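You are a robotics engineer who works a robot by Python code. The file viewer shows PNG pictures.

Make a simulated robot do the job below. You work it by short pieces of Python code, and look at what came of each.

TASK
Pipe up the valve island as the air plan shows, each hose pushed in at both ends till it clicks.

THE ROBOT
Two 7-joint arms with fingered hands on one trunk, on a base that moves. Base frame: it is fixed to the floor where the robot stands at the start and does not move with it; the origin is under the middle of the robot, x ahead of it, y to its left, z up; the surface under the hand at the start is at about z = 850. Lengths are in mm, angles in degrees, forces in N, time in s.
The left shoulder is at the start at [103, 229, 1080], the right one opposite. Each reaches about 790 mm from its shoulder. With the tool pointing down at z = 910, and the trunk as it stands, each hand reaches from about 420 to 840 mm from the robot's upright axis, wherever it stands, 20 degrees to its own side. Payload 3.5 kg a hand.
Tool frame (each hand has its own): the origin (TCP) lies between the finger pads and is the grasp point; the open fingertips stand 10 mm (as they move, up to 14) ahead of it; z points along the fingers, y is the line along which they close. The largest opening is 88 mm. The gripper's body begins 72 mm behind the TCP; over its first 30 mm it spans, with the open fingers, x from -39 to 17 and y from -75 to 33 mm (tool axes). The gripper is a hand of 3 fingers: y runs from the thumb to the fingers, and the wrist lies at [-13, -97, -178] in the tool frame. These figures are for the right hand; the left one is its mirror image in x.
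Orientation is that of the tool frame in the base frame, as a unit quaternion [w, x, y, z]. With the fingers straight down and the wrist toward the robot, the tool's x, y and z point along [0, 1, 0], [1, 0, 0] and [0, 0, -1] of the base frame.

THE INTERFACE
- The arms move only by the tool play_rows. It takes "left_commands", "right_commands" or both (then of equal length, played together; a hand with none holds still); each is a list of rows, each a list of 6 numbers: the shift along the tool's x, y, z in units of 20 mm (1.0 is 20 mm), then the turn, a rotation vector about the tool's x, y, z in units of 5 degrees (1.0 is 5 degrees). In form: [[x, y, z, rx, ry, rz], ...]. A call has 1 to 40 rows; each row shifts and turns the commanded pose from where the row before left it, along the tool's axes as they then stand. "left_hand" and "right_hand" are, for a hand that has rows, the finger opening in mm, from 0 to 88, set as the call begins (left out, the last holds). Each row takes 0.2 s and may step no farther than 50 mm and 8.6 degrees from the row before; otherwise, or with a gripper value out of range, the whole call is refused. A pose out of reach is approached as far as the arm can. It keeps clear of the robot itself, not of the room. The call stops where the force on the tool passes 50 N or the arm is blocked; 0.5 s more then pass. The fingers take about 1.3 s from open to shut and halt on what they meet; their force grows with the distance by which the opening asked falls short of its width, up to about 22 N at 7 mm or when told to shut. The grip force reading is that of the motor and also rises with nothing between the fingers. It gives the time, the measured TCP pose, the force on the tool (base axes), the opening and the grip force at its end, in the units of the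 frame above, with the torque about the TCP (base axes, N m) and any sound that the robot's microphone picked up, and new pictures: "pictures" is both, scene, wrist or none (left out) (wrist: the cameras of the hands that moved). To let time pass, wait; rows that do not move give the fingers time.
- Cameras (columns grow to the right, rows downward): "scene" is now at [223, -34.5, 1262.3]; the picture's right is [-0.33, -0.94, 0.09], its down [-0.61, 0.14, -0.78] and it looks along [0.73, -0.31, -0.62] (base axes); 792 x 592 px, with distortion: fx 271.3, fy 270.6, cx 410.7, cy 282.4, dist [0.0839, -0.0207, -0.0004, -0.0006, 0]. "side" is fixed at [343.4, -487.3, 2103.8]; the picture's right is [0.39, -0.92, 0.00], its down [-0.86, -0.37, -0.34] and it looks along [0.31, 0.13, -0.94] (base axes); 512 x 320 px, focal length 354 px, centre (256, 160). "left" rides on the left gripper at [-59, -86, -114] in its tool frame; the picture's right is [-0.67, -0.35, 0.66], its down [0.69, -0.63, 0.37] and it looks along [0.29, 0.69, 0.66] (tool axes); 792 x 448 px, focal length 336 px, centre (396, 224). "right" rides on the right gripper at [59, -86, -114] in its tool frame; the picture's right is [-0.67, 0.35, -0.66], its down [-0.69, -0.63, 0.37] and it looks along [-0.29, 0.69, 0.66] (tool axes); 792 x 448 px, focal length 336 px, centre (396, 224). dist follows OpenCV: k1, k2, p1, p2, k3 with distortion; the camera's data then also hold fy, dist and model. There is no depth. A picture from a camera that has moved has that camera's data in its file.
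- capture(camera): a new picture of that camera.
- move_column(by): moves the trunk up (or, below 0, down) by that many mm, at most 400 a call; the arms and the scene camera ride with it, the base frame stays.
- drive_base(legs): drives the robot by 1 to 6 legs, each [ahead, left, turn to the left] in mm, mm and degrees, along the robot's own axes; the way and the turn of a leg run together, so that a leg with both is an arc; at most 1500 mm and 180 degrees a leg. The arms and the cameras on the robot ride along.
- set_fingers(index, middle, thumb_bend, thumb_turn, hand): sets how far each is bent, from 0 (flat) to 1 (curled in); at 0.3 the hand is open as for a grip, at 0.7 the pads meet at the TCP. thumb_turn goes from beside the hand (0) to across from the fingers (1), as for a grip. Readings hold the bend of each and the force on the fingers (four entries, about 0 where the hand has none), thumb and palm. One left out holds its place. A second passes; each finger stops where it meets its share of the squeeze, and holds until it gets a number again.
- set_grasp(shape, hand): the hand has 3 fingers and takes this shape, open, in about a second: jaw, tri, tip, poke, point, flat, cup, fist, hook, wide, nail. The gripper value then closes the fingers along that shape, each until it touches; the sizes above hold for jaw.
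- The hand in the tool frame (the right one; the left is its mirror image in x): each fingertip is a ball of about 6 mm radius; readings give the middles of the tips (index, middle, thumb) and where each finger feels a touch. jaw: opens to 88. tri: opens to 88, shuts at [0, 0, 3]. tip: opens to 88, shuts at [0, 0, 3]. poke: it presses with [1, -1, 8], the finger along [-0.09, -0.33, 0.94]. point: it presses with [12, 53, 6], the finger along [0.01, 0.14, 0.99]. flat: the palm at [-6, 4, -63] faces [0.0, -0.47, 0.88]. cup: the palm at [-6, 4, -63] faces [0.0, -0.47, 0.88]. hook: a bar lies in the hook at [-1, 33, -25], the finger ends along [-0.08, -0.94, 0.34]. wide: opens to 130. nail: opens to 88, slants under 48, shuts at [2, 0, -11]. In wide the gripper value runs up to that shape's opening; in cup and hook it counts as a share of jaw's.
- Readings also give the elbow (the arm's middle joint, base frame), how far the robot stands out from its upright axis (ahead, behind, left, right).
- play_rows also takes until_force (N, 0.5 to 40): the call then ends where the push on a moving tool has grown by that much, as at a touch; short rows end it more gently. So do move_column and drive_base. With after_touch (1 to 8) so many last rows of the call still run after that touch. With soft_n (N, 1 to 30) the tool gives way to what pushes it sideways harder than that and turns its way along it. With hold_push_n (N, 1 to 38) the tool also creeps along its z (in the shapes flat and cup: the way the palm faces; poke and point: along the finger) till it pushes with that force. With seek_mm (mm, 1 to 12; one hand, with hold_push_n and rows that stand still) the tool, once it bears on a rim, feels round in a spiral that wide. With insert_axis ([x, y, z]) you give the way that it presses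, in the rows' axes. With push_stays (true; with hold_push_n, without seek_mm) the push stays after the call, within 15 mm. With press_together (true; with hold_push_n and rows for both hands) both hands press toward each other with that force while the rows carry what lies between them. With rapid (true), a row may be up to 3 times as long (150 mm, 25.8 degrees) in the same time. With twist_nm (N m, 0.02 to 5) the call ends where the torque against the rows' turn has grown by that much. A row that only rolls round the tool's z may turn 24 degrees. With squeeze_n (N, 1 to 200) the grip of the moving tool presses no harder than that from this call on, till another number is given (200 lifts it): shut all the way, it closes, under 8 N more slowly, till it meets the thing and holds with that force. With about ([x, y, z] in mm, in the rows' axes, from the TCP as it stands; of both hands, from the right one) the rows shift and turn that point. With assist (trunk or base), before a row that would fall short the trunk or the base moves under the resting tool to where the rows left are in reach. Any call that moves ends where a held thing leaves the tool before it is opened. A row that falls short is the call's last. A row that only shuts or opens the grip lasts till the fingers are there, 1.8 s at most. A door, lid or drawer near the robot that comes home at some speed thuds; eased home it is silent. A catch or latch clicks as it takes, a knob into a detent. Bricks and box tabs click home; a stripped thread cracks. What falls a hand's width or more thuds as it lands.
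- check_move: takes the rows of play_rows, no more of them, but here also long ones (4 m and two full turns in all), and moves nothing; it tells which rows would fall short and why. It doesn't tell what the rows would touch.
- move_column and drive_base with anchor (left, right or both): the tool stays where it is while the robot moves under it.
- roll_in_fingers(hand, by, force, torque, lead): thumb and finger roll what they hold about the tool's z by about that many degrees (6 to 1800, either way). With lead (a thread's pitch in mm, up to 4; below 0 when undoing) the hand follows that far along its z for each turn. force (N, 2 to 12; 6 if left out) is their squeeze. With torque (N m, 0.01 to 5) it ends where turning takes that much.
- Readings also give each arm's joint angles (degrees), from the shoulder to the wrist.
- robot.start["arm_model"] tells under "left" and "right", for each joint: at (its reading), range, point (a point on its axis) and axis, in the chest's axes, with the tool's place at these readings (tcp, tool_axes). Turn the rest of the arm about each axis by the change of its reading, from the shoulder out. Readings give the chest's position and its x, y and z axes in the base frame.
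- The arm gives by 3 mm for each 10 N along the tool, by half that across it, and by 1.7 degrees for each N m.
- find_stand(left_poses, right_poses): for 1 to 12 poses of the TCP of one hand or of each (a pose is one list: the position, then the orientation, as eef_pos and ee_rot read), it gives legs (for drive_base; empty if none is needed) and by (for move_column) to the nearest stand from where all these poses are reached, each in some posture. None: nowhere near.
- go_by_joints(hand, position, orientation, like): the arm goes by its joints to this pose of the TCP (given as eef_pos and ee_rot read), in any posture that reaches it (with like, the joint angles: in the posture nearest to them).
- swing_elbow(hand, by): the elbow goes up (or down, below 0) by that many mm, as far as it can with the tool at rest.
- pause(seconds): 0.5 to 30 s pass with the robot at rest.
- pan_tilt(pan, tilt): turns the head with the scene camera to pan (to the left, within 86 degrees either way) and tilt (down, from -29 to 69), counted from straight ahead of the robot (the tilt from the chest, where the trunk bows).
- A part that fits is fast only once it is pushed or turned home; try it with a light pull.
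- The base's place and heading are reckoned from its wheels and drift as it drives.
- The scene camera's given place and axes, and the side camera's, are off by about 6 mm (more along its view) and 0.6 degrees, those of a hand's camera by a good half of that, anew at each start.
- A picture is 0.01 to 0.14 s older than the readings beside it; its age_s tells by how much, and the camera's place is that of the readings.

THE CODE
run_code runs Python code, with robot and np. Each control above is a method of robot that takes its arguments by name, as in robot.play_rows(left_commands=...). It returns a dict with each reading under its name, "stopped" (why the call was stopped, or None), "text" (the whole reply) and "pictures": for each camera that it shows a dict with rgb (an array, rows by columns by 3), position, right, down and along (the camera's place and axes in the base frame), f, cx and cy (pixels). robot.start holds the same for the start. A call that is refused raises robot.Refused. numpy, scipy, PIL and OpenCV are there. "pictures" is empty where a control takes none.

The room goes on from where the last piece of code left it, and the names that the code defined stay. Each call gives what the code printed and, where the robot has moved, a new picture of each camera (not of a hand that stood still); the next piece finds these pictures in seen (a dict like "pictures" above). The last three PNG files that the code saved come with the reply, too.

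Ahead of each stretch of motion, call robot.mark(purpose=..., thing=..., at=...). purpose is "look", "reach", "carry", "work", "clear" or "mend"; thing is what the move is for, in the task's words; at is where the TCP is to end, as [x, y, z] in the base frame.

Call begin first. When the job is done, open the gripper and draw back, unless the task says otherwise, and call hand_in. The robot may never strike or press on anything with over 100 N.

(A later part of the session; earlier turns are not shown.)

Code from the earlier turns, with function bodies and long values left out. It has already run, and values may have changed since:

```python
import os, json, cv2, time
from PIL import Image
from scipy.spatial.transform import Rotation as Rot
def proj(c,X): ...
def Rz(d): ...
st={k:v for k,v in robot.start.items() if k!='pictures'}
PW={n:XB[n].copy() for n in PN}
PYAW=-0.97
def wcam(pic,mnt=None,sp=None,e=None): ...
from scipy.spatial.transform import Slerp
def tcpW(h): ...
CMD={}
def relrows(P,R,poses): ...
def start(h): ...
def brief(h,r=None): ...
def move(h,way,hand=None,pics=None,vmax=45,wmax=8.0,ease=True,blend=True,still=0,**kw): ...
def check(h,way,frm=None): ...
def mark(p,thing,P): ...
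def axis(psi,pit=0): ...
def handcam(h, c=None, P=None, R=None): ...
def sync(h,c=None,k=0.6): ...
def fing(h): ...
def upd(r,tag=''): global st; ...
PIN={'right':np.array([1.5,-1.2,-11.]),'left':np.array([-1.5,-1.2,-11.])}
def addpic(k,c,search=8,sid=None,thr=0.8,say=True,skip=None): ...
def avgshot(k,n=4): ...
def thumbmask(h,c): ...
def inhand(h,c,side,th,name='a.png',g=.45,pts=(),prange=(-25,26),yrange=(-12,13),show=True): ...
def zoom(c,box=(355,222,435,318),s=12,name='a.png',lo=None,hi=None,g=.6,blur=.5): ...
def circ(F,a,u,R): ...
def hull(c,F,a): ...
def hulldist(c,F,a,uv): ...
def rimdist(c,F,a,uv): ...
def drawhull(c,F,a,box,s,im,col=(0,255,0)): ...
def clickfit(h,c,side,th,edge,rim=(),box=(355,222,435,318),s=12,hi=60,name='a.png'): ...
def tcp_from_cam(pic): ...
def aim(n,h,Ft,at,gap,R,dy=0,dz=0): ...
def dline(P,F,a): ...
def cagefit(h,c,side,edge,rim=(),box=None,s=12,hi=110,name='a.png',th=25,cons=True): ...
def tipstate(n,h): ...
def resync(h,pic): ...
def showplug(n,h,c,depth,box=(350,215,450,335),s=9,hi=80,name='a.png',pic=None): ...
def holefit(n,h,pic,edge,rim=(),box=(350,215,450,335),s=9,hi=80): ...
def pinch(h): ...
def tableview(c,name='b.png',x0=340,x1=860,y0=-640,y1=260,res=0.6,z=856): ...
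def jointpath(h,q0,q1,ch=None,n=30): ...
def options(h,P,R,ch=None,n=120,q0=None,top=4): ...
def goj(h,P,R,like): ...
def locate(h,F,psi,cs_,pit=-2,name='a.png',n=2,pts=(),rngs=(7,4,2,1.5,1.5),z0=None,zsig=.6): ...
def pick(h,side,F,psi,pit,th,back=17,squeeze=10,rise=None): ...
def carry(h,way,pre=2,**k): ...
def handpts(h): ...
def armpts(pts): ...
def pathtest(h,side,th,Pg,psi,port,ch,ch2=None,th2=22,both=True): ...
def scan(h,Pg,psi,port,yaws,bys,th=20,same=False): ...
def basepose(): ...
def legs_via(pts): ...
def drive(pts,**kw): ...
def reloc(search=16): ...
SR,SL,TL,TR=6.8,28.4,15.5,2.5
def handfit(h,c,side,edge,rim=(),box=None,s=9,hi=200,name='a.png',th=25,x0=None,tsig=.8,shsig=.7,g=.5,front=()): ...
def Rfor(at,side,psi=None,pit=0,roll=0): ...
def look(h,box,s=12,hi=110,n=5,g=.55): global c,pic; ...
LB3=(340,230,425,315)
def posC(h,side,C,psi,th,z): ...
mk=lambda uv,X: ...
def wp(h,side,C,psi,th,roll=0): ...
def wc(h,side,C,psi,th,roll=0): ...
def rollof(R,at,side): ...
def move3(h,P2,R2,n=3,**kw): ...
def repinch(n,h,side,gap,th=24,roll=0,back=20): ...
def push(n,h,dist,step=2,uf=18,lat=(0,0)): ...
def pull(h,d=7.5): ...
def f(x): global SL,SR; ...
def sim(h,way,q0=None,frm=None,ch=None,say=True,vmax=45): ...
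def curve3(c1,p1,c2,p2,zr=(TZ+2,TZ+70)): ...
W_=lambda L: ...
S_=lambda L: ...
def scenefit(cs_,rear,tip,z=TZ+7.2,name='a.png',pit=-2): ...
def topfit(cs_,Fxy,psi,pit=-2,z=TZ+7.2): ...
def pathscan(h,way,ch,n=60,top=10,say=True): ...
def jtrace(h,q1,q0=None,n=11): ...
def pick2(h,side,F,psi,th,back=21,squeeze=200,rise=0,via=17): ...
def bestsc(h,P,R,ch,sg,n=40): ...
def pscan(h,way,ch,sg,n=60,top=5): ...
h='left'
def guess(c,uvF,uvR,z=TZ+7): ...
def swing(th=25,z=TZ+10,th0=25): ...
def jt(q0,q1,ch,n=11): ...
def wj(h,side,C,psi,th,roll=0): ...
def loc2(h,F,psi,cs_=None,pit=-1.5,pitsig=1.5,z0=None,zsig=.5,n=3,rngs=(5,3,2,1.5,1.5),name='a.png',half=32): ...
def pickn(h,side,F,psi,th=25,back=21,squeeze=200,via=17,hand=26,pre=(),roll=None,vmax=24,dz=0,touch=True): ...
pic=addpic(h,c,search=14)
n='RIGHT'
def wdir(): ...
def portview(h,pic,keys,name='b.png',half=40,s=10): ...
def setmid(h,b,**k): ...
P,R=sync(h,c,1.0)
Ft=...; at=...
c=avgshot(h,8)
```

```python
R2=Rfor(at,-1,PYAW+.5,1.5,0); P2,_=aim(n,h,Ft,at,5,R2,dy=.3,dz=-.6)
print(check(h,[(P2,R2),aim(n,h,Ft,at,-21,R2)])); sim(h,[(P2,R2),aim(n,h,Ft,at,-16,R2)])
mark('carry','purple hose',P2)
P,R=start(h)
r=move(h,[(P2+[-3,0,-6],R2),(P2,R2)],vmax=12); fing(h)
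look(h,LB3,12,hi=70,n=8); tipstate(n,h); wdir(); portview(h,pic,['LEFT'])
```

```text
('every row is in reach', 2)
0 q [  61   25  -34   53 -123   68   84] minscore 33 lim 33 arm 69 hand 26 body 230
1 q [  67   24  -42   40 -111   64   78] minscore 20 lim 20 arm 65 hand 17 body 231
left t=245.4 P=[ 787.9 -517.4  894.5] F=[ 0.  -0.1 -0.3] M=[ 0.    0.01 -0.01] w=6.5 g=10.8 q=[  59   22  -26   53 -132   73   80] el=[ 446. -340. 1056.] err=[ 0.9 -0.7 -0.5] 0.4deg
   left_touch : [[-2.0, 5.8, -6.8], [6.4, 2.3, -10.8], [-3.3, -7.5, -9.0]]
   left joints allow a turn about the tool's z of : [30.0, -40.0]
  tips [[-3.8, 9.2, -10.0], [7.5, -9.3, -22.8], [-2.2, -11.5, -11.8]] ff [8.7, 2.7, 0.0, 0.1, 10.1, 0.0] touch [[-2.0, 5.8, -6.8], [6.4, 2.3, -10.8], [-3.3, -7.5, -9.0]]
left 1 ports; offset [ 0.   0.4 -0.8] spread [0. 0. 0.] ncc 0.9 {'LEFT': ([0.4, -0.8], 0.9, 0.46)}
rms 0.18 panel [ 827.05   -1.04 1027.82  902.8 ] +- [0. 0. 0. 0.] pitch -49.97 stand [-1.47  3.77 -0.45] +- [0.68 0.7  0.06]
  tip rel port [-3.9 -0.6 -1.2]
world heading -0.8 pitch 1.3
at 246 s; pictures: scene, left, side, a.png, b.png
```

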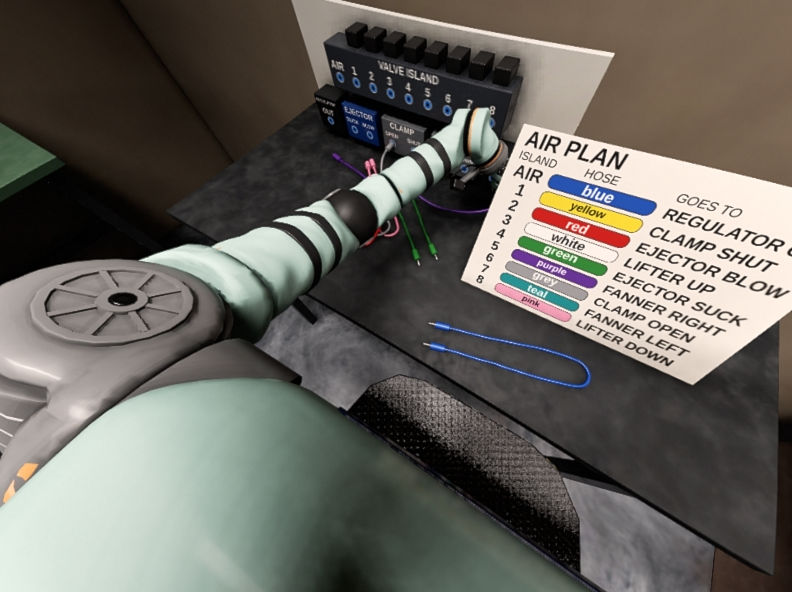

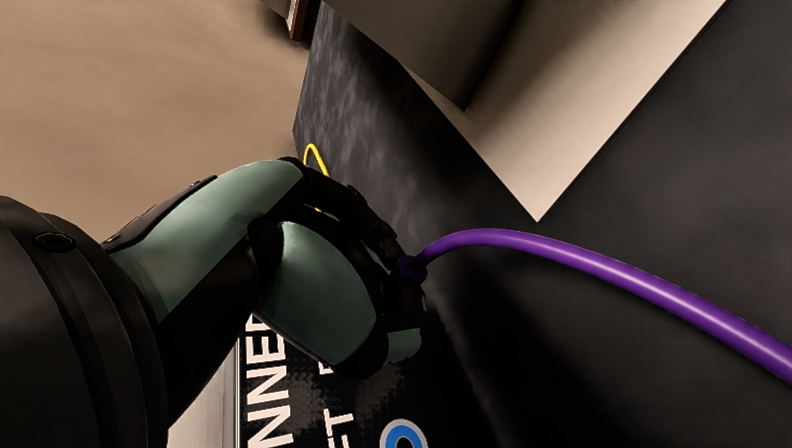

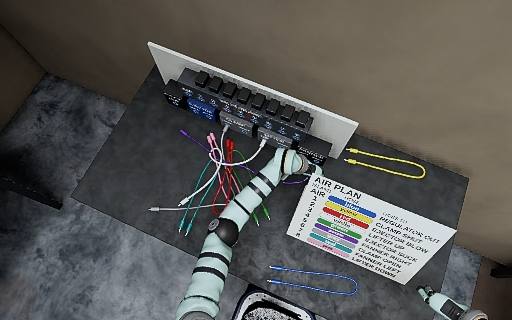

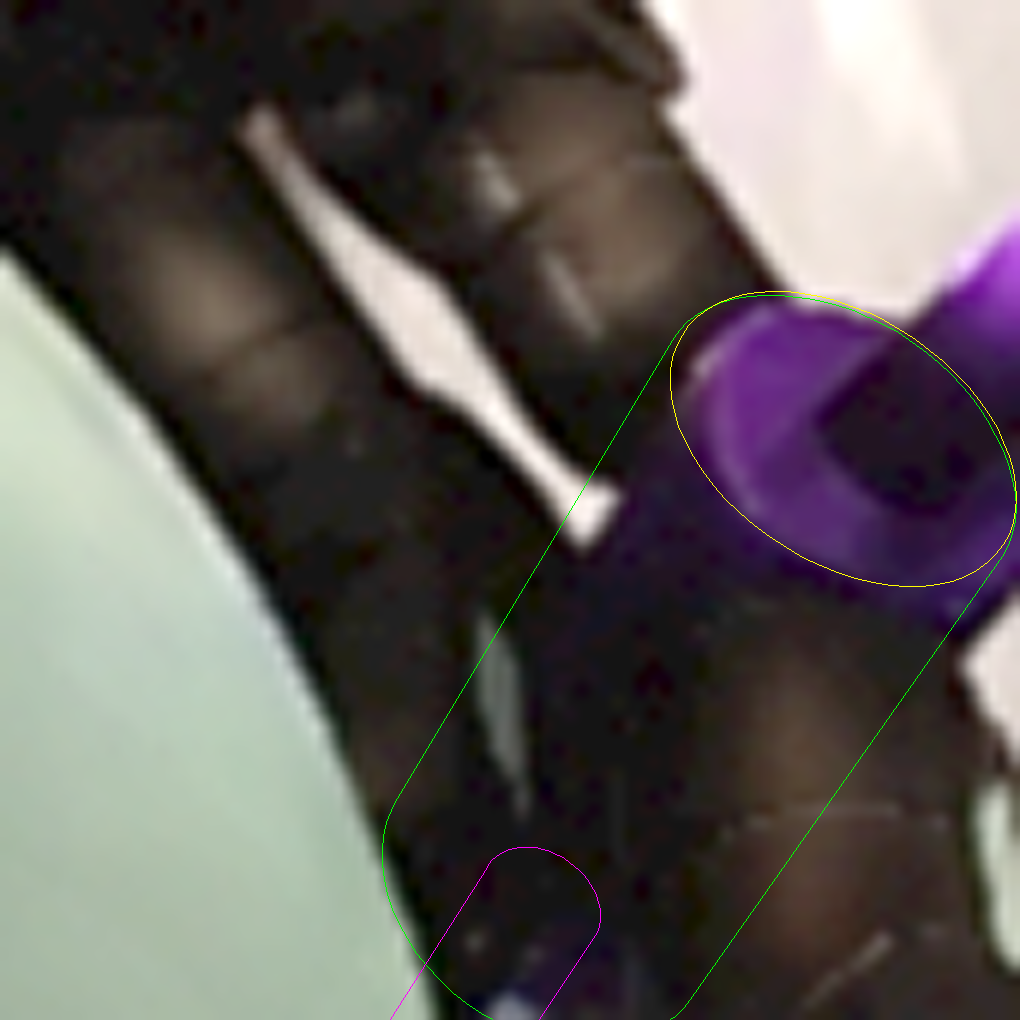

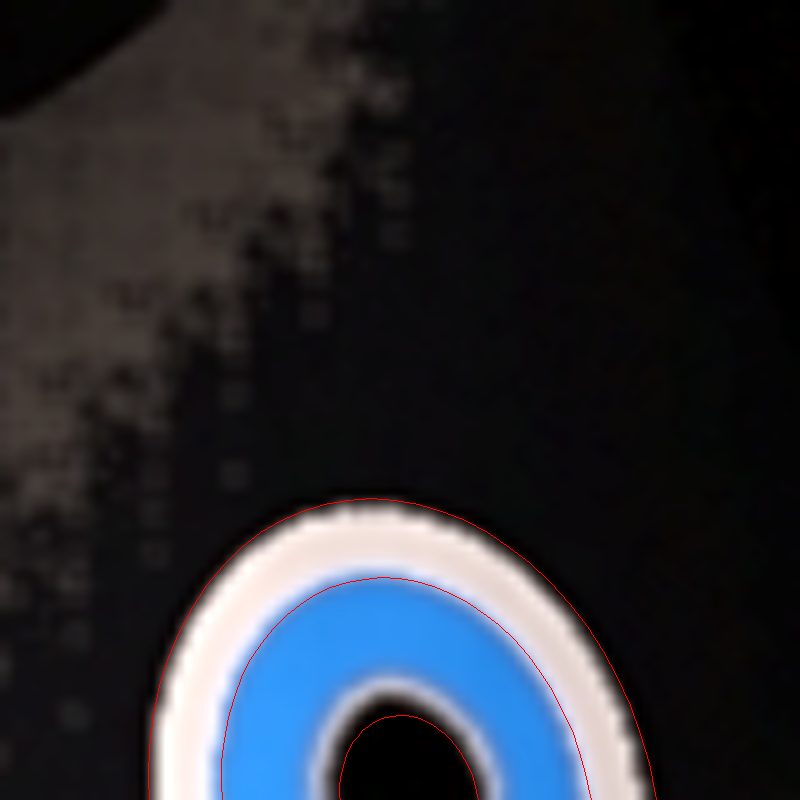

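```python
c=avgshot(h,14); LB4=(368,240,440,332)
zoom(c,LB4,13,'a.png',hi=55,g=.5,blur=.45)
```

```text
at 246 s; pictures: a.png
```

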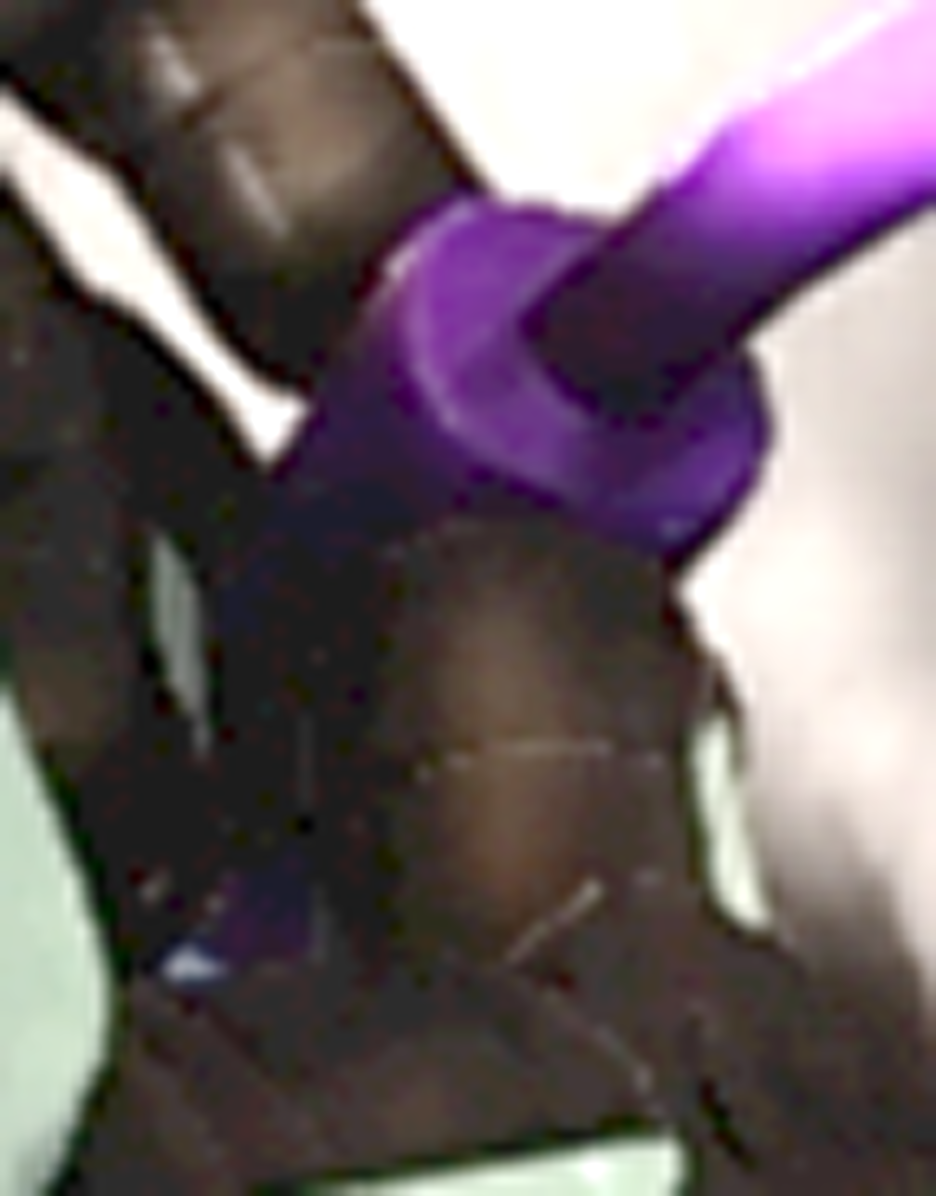

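```python
Ft,at=handfit(h,c,-1,[(270,470),(308,408),(345,335),(385,268),(430,215),(480,195),(550,203),(600,215),(752,345),(772,420),(760,475),(725,525),(680,572),(215,955)],[(405,320),(425,390),(480,455),(560,505),(660,528)],box=LB4,s=13,hi=55,g=.5)
wdir(); tipstate(n,h)
pic=addpic(h,c); cw=wcam(pic); im=np.array(Image.open('a.png'))
for rr in (3.8,8.3,11): cv2.polylines(im,[((proj(cw,circ(PW[n],axis(PYAW),0,rr))-LB4[:2]+.5)*13).astype(np.int32)],True,(255,0,0),1)
Image.fromarray(im).save('a.png')
```

```text
front [14.9  1.8  1.4] +- [0.5 0.5 0.5] yaw -7.4+-0.6 theta 24.5+-0.7 shift [-0.4 -0. ] tip [28.9  3.8  7.7] +- [0.5 0.6 0.6]
  res [-1.  -1.   0.3  0.5  0.4  0.5 -0.8 -0.5  0.3  0.1 -0.1 -0.1 -1.7 -0.3 -1.2 -0.2 -0.   0.1  0.8 -0.6 -0.  -0.1  1.7  0.4] touch along [18.1, 12.7, 21.9]
world heading -3.5 pitch -0.8
  tip rel port [-3.8 -2.3 -3.7]
left 1 ports; offset [ 0.   0.3 -0.7] spread [0. 0. 0.] ncc 0.89 {'LEFT': ([0.3, -0.7], 0.89, 0.45)}
at 246 s; pictures: a.png
```

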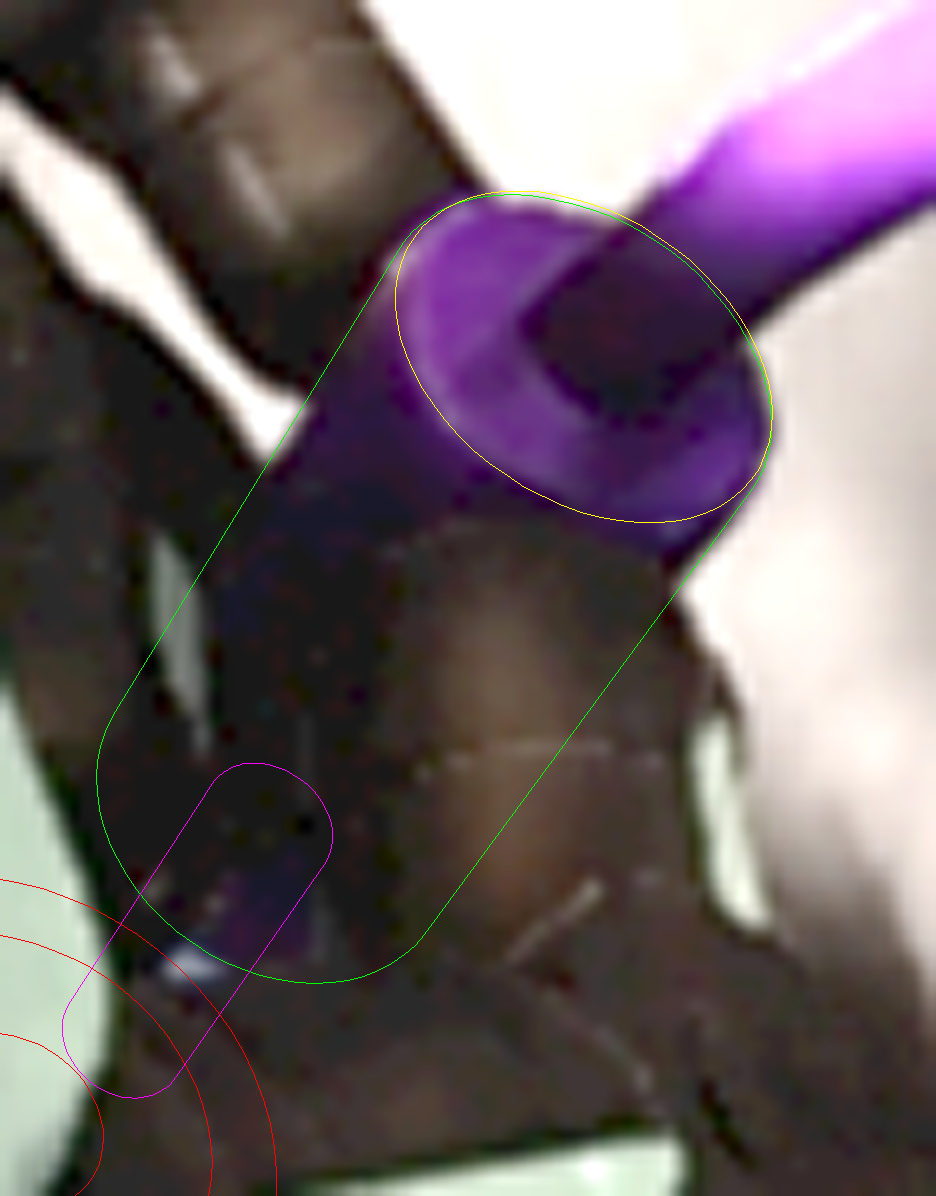

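```python
P,R=sync(h,c,1.0)
r=move3(h,P+Rz(PYAW)@[2,2.2,2.3],R); fing(h)
look(h,LB4,13,hi=55,n=8,g=.5); tipstate(n,h); wdir()
```

```text
left t=246.5 P=[ 790.5 -515.6  899.2] F=[-0.4  0.2  0.2] M=[-0.03  0.   -0.07] w=6.5 g=10.1 q=[  59   22  -26   53 -131   74   80] el=[ 444. -338. 1059.] err=[-0.2 -0.8  2.6] 0.1deg
   left_touch : [[-1.0, 6.2, -6.2], None, [-2.0, -7.6, -7.9]]
   left joints allow a turn about the tool's z of : [30.0, -40.0]
  tips [[-3.8, 9.2, -10.0], [7.6, -12.8, -25.7], [-2.2, -11.5, -11.8]] ff [9.5, 0.2, 0.0, 0.1, 9.8, 0.0] touch [[-1.0, 6.2, -6.2], None, [-2.0, -7.6, -7.9]]
left 1 ports; offset [0.  0.1 0.4] spread [0. 0. 0.] ncc 0.91 {'LEFT': ([0.1, 0.4], 0.91, 0.62)}
rms 0.18 panel [ 827.05   -1.04 1027.82  902.8 ] +- [0. 0. 0. 0.] pitch -49.97 stand [-1.43  3.73 -0.45] +- [0.63 0.69 0.06]
  tip rel port [-1.4 -0.3  1. ]
world heading -3.5 pitch -0.8
at 247 s; pictures: scene, side, a.png
```

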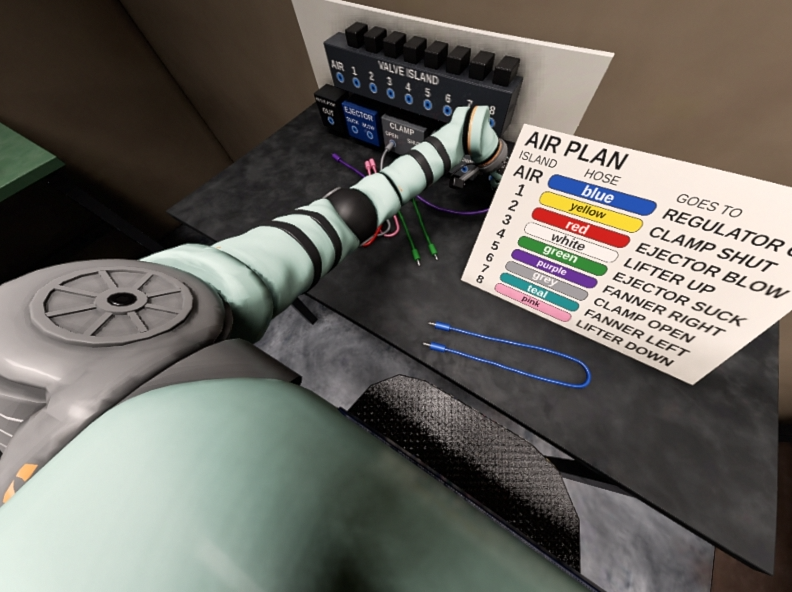

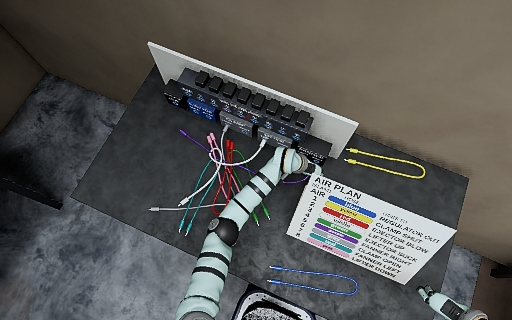

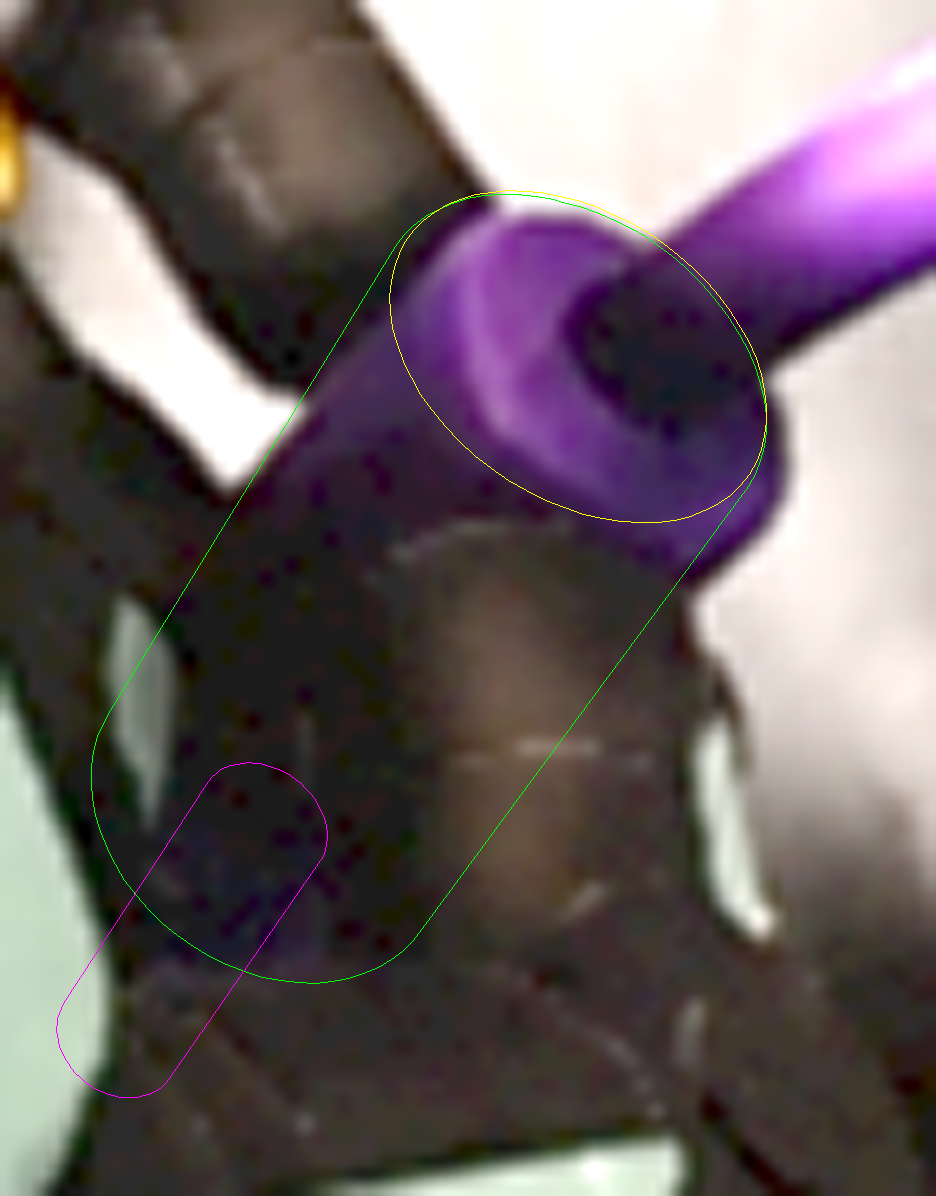

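```python
c=avgshot(h,12)
Ft,at=handfit(h,c,-1,[(228,495),(308,408),(375,330),(440,255),(490,212),(540,207),(600,222),(645,245),(772,378),(788,450),(780,505),(745,550),(692,595)],[(462,280),(475,370),(520,445),(600,508),(690,540)],box=LB4,s=13,hi=55,g=.5)
wdir(); tipstate(n,h); print(tcp_from_cam(pic)[0]-tcpW(h)[0])
```

```text
front [16.3  2.2 -1.2] +- [0.6 0.7 0.7] yaw -8.5+-0.8 theta 14.7+-0.8 shift [-0.   0.1] tip [31.2  4.4  2.7] +- [0.6 0.8 0.9]
  res [-0.2 -0.5 -0.   0.3  0.4  0.1 -0.3 -0.5  0.6 -0.1 -0.3  0.  -0.9 -1.3 -0.2  0.6  0.2  0.1 -0.   0.1  0.2  0.7] touch along [17.3, 20.7]
world heading -4.5 pitch 9.0
  tip rel port [-1.3 -0.9  6.5]
[-0.12  1.   -2.46]
at 247 s; pictures: a.png
```

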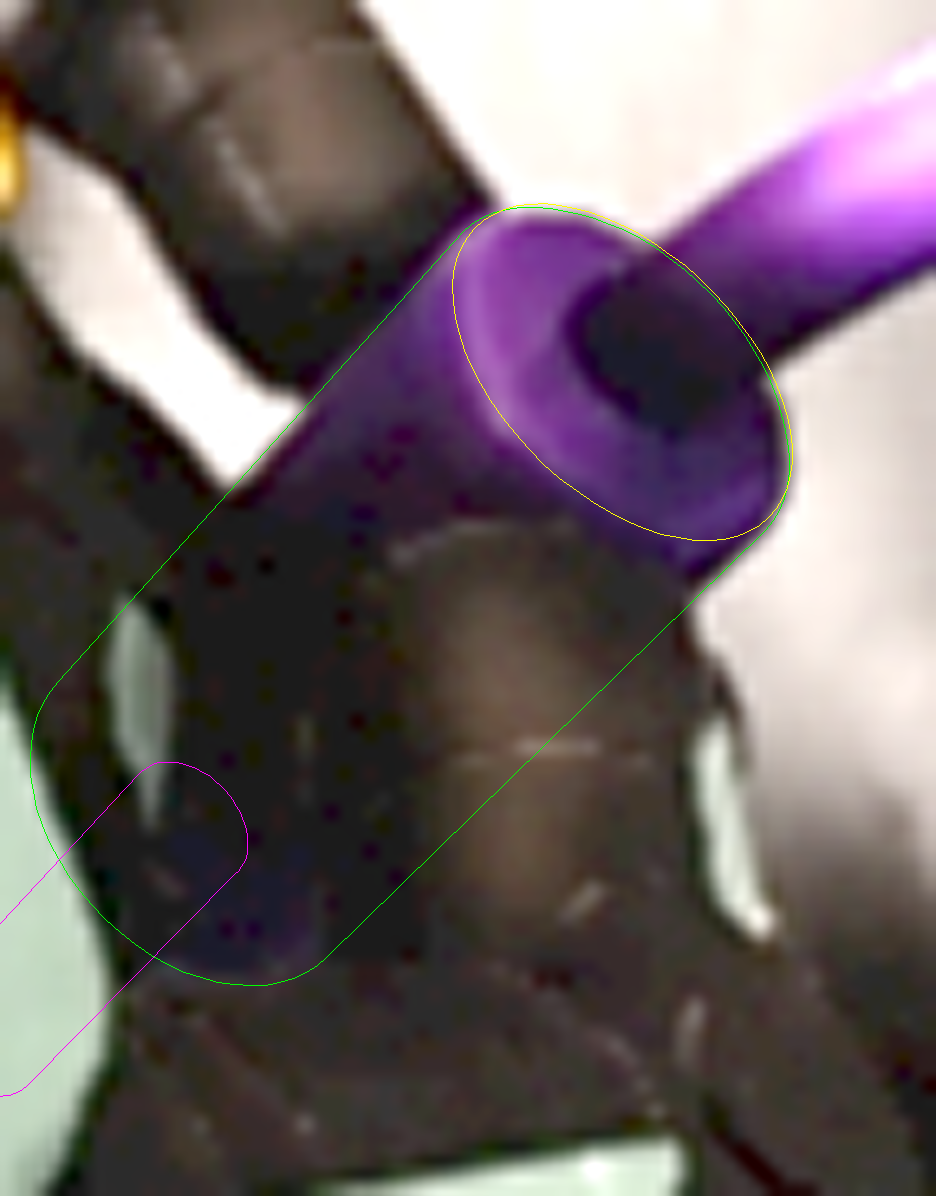

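```python
def tipc(n,h):
    P,R=start(h); d=Rz(-PYAW)@(P+R@(Ft+TL*at)-PW[n]); a=R@at; print('  tip (est) rel port',d.round(1),'heading %.1f pitch %.1f'%(np.degrees(np.arctan2(a[1],a[0]))-PYAW,np.degrees(np.arcsin(a[2])))); return d
def steps(h,offs,uf=None,**kw):
    P,R=start(h); Rp=Rz(PYAW); pts=[P+Rp@np.array(o,float) for o in offs]
    if uf: kw['until_force']=uf
    r=upd(robot.play_rows(**{h+'_commands':relrows(P,R,[(p,R) for p in pts])},**kw)); CMD[h]=(pts[-1],R); brief(h,r); fing(h)
    if r['stopped']: CMD.pop(h)
    return r
d=tipc(n,h)
dy=-d[1]-.3; dz=-d[2]-1.0
mark('work','purple hose',aim(n,h,Ft,at,-15.5,R2)[0])
r=steps(h,[(-.5,dy*.6,dz*.7),(0,dy,dz),(1.5,dy,dz),(3,dy,dz+.3),(4.5,dy,dz+.8),(6,dy,dz+1.4)],uf=4)
look(h,LB4,13,hi=55,n=8,g=.5); tipc(n,h)
```

```text
tip (est) rel port [-1.4 -0.1  4.4] heading -3.5 pitch 9.0
left t=248.2 P=[ 794.7 -514.8  893.5] F=[-1.3 -0.4 -1.2] M=[ 0.    0.   -0.05] w=6.6 g=9.7 q=[  60   22  -26   49 -130   73   78] el=[ 449. -348. 1064.] err=[-1.8  0.4  0.4] 0.1deg
   left_touch : [[-1.7, 6.3, -5.2], None, [-3.5, -8.0, -8.2]]
   left joints allow a turn about the tool's z of : [20.0, -40.0]
  tips [[-3.8, 9.2, -10.0], [7.6, -12.8, -25.7], [-2.2, -11.5, -11.8]] ff [10.6, 0.1, 0.1, 0.1, 10.0, 0.0] touch [[-1.7, 6.3, -5.2], None, [-3.5, -8.0, -8.2]]
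left 1 ports; offset [-0.  -0.1  0.5] spread [0. 0. 0.] ncc 0.93 {'LEFT': ([-0.1, 0.5], 0.93, 0.65)}
rms 0.18 panel [ 827.05   -1.04 1027.82  902.8 ] +- [0. 0. 0. 0.] pitch -49.97 stand [-1.5   3.76 -0.45] +- [0.61 0.69 0.06]
  tip (est) rel port [3.9 0.  0. ] heading -3.5 pitch 9.0
at 248 s; pictures: scene, left, side, a.png
```

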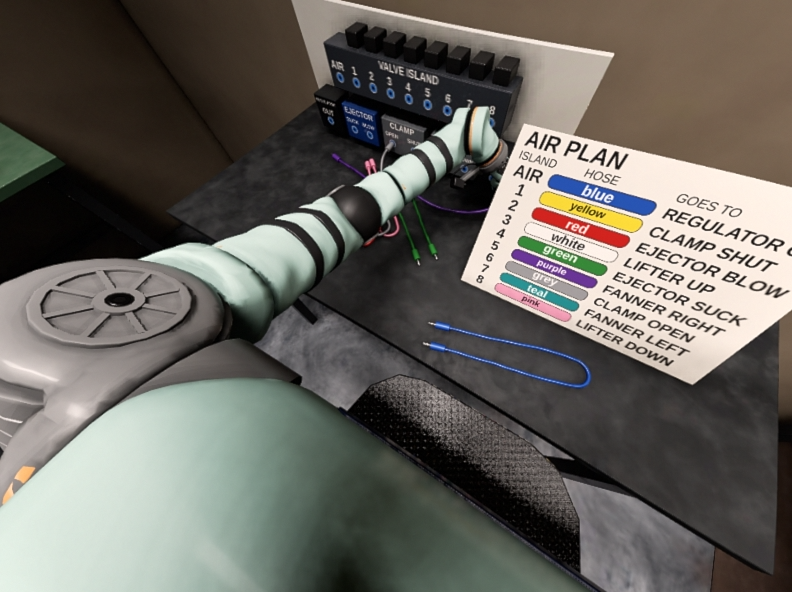

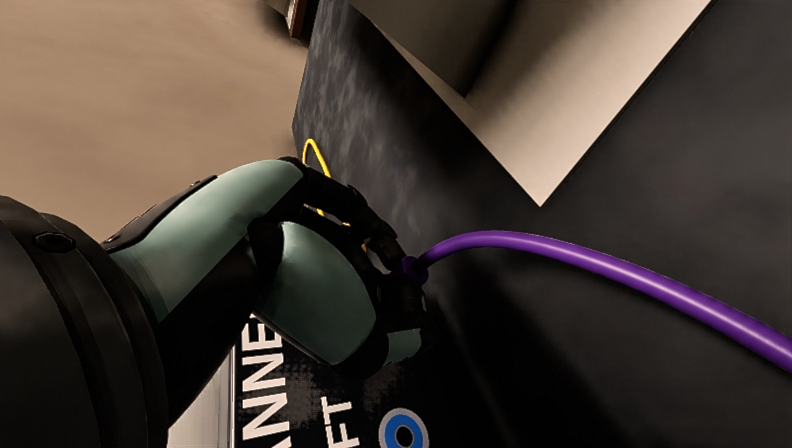

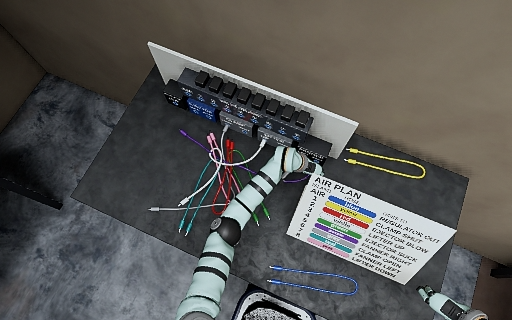

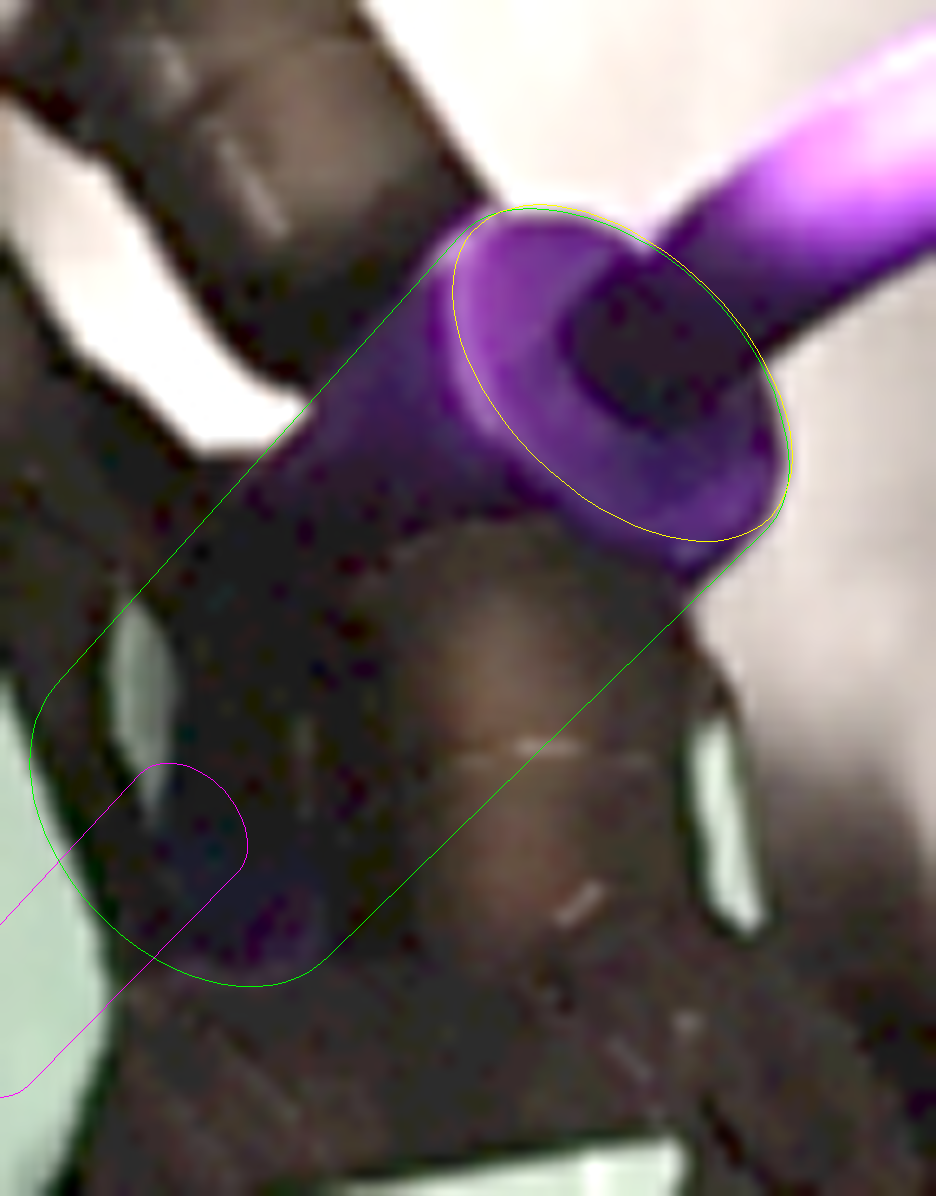

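```python
r=steps(h,[(1.5,-.6,1.6),(3,-1.2,3),(5,-1.7,4),(7,-2,4.6),(9,-2,4.7),(11,-2,4.7),(13,-2,4.7),(15,-2,4.7),(16.5,-2,4.7)],uf=18)
print(r['text'][-400:])
look(h,LB4,13,hi=55,n=6,g=.5); tipc(n,h)
```

```text
left t=250.5 P=[ 810.  -517.7  900.7] F=[-6.  -1.3  4.5] M=[ 0.05 -0.02 -0.03] w=6.3 g=11.7 q=[  65   19  -25   39 -128   72   73] el=[ 462. -363. 1084.] err=[-2.2 -0.6  3.2] 0.1deg
   left_touch : [[-5.3, 4.0, -5.2], None, [-7.2, -8.6, -5.5]]
   left joints allow a turn about the tool's z of : [10.0, -50.0]
  tips [[-3.8, 7.8, -12.4], [7.6, -12.8, -25.7], [-4.2, -12.9, -10.6]] ff [12.5, 0.1, 0.0, 0.0, 10.7, 0.1] touch [[-5.3, 4.0, -5.2], None, [-7.2, -8.6, -5.5]]
 34.5, 78.4]
right_elbow: [187.1, -1063.6, 1435.0]
left joints allow a turn about the tool's z of: [10.0, -50.0]
trunk travel left (down, up): [-275.0, 180.0]
robot x, y, heading: [136.5, -638.1, 1.3]
stands out: [685.0, 265.0, 339.0, 501.0]
chest position: [135.5, -639.9, 1198.7]
chest axes: [[0.9958, 0.0246, -0.088], [-0.0246, 0.9997, 0.001], [0.088, 0.0012, 0.9961]]
head pan, tilt: [29.9, 56.0]
left 1 ports; offset [-0. -1.  0.] spread [0. 0. 0.] ncc 0.92 {'LEFT': ([-1.0, 0.0], 0.92, 0.82)}
rms 0.18 panel [ 827.05   -1.04 1027.82  902.8 ] +- [0. 0. 0. 0.] pitch -49.97 stand [-1.48  3.79 -0.45] +- [0.59 0.68 0.06]
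  tip (est) rel port [19.4 -2.5  6.6] heading -3.5 pitch 9.0
at 251 s; pictures: scene, left, side, a.png
```

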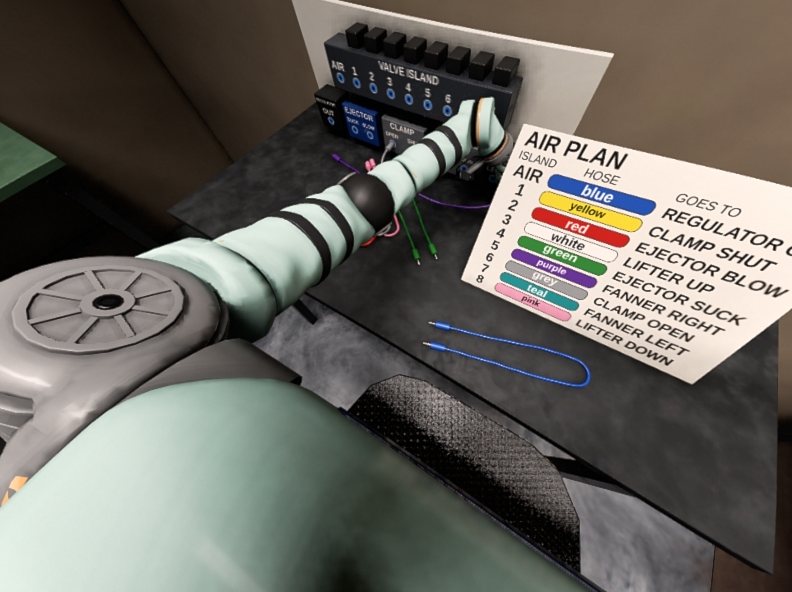

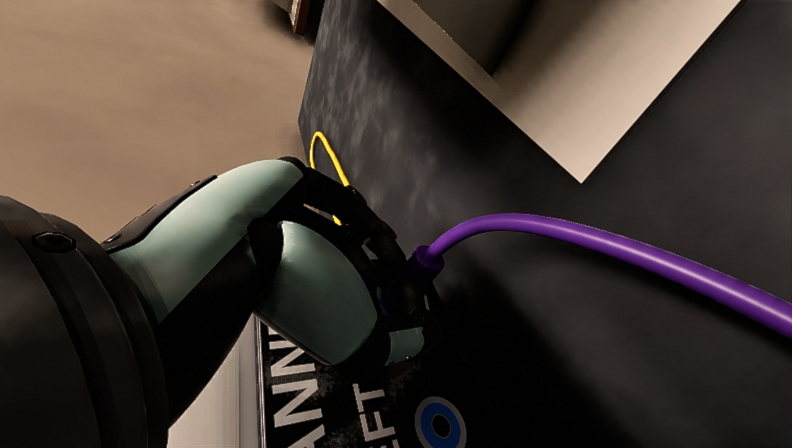

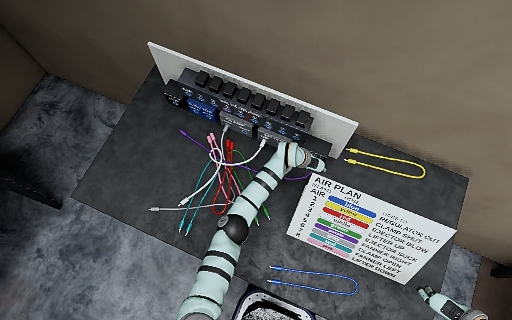

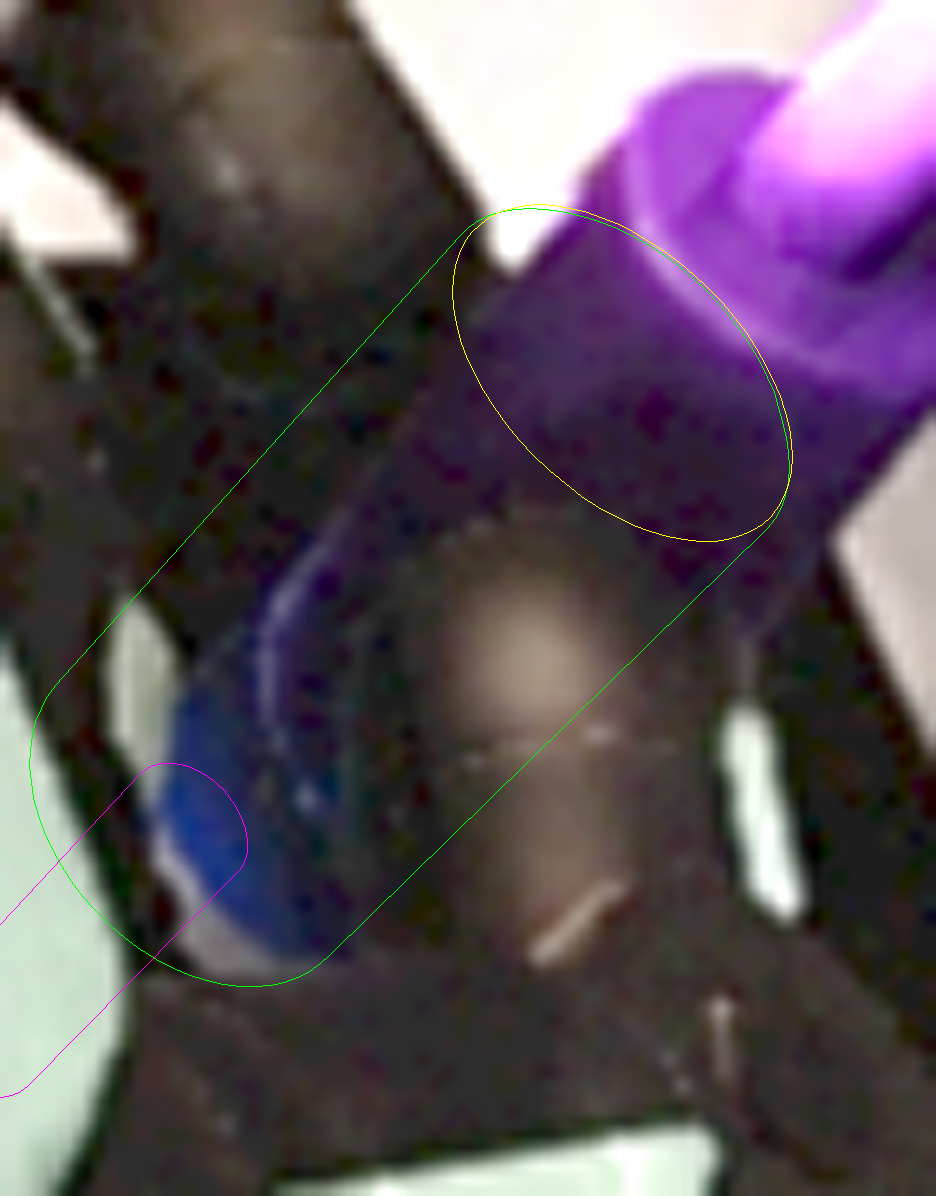

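```python
print([l for l in r['text'].split('\n') if 'sound' in l.lower() or 'hear' in l.lower()])
LB5=(372,228,456,330); zoom(c,LB5,11,'b.png',hi=60,g=.5)
k=11/13; cv=lambda p:((p[0]/13+LB4[0]-LB5[0])*11,(p[1]/13+LB4[1]-LB5[1])*11)
Fw,aw=holefit(n,h,pic,[cv(p) for p in [(268,610),(330,525),(515,275),(575,185),(635,110),(690,70),(760,66),(835,540),(930,425),(258,680),(285,790)]],[cv(p) for p in [(628,170),(660,255),(740,330),(830,375),(900,390)]],box=LB5,s=11,hi=60)
```

```text
[]
front [-4.11  0.45 -0.69] tip [11.36  0.16  0.24] yaw -1.1 pitch 3.5 [ 0.3  0.1 -1.  -0.3 -1.3  0.2  1.3 -0.6 -0.6 -1.3  1.6  0.2  1.   0.2 -0.4 -0.1  0.4 -0.4]
at 251 s; pictures: b.png, a.png
```

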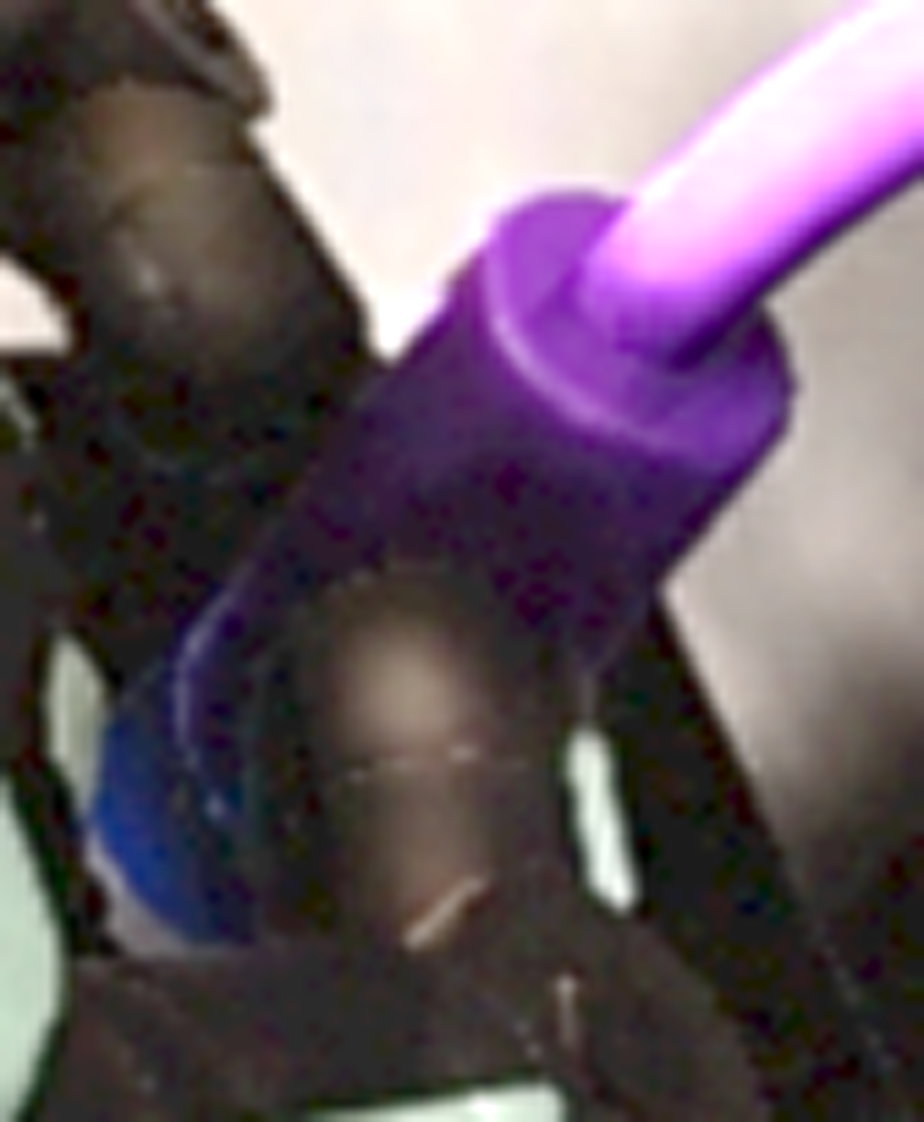

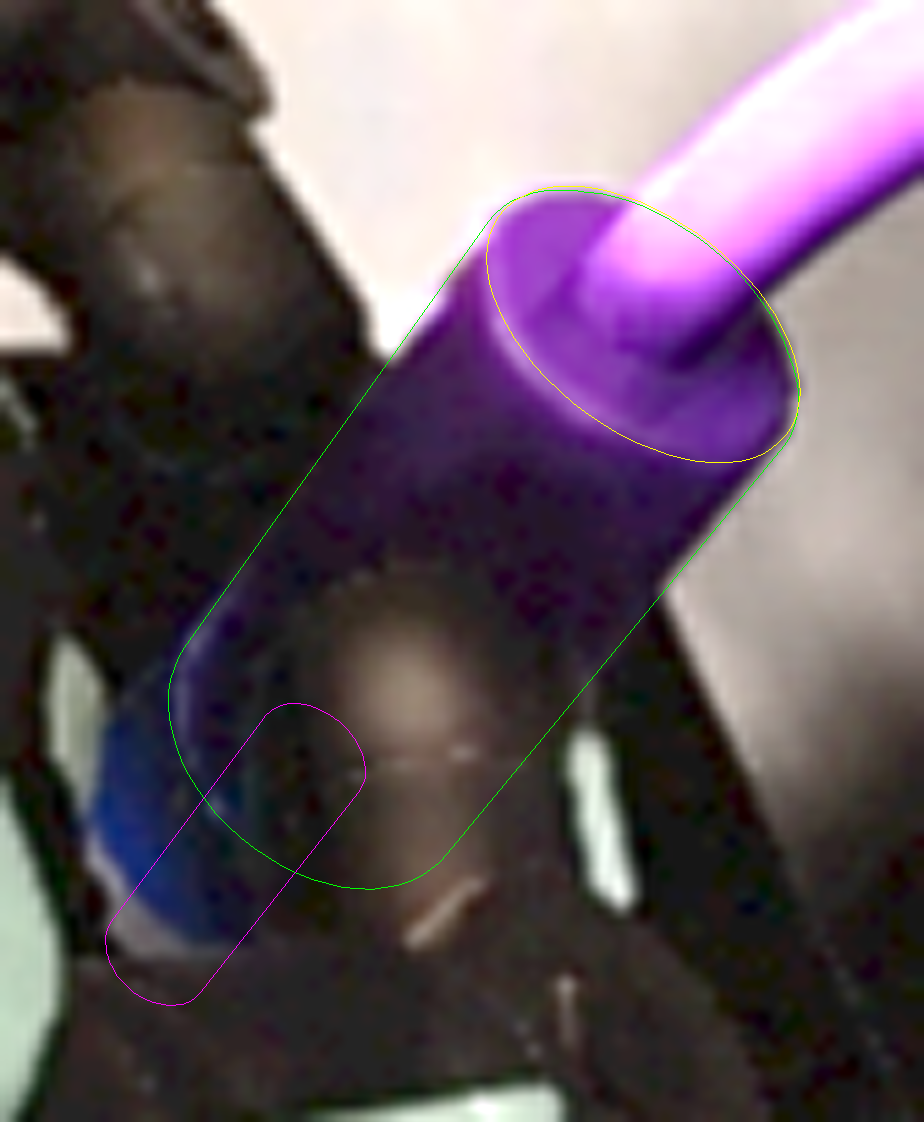

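```python
Pr,Rr=repinch(n,h,-1,4.1,24,0,back=22); Pr=Pr+[0,0,-1.8]
P,R=start(h); print((Pr-P).round(1))
mark('work','purple hose',Pr+[4,0,0])
sl=Slerp([0,1],Rot.from_matrix([R,Rr]))
rows=[[0]*6]*2+relrows(P,R,[(P+(Pr-P)*t,sl(t).as_matrix()) for t in (.3,.7,1)])
r=upd(robot.play_rows(left_commands=rows,left_hand=24)); CMD[h]=(Pr,Rr); brief(h,r); fing(h); print(st[h+'_shape'])
look(h,LB5,11,hi=60,n=4,g=.5)
P,R=start(h); print('PIN rel port',(Rz(-PYAW)@(P+R@PIN[h]-PW[n])).round(1))
```

```text
[-9.8 -0.3 -7.8]
left t=252.9 P=[ 802.8 -517.2  890.1] F=[0.6 0.5 0.4] M=[-0.03  0.02 -0.01] w=23.9 g=0.1 q=[  64   20  -26   40 -126   74   67] el=[ 459. -360. 1079.] err=[ 1.3  0.7 -1.5] 0.3deg
   left joints allow a turn about the tool's z of : [10.0, -50.0]
  tips [[-2.1, 18.3, -11.0], [7.1, -2.6, -39.6], [-1.9, -19.2, -11.8]] ff [0.0, 0.0, 0.0, 0.1, 0.1, 0.0] touch None
nail
left 1 ports; offset [0.  0.4 0.9] spread [0. 0. 0.] ncc 0.92 {'LEFT': ([0.4, 0.9], 0.92, 0.62)}
rms 0.17 panel [ 827.05   -1.04 1027.82  902.8 ] +- [0. 0. 0. 0.] pitch -49.97 stand [-1.61  3.83 -0.45] +- [0.57 0.68 0.06]
PIN rel port [-24.6   0.6  -3.2]
at 253 s; pictures: scene, left, side, a.png
```

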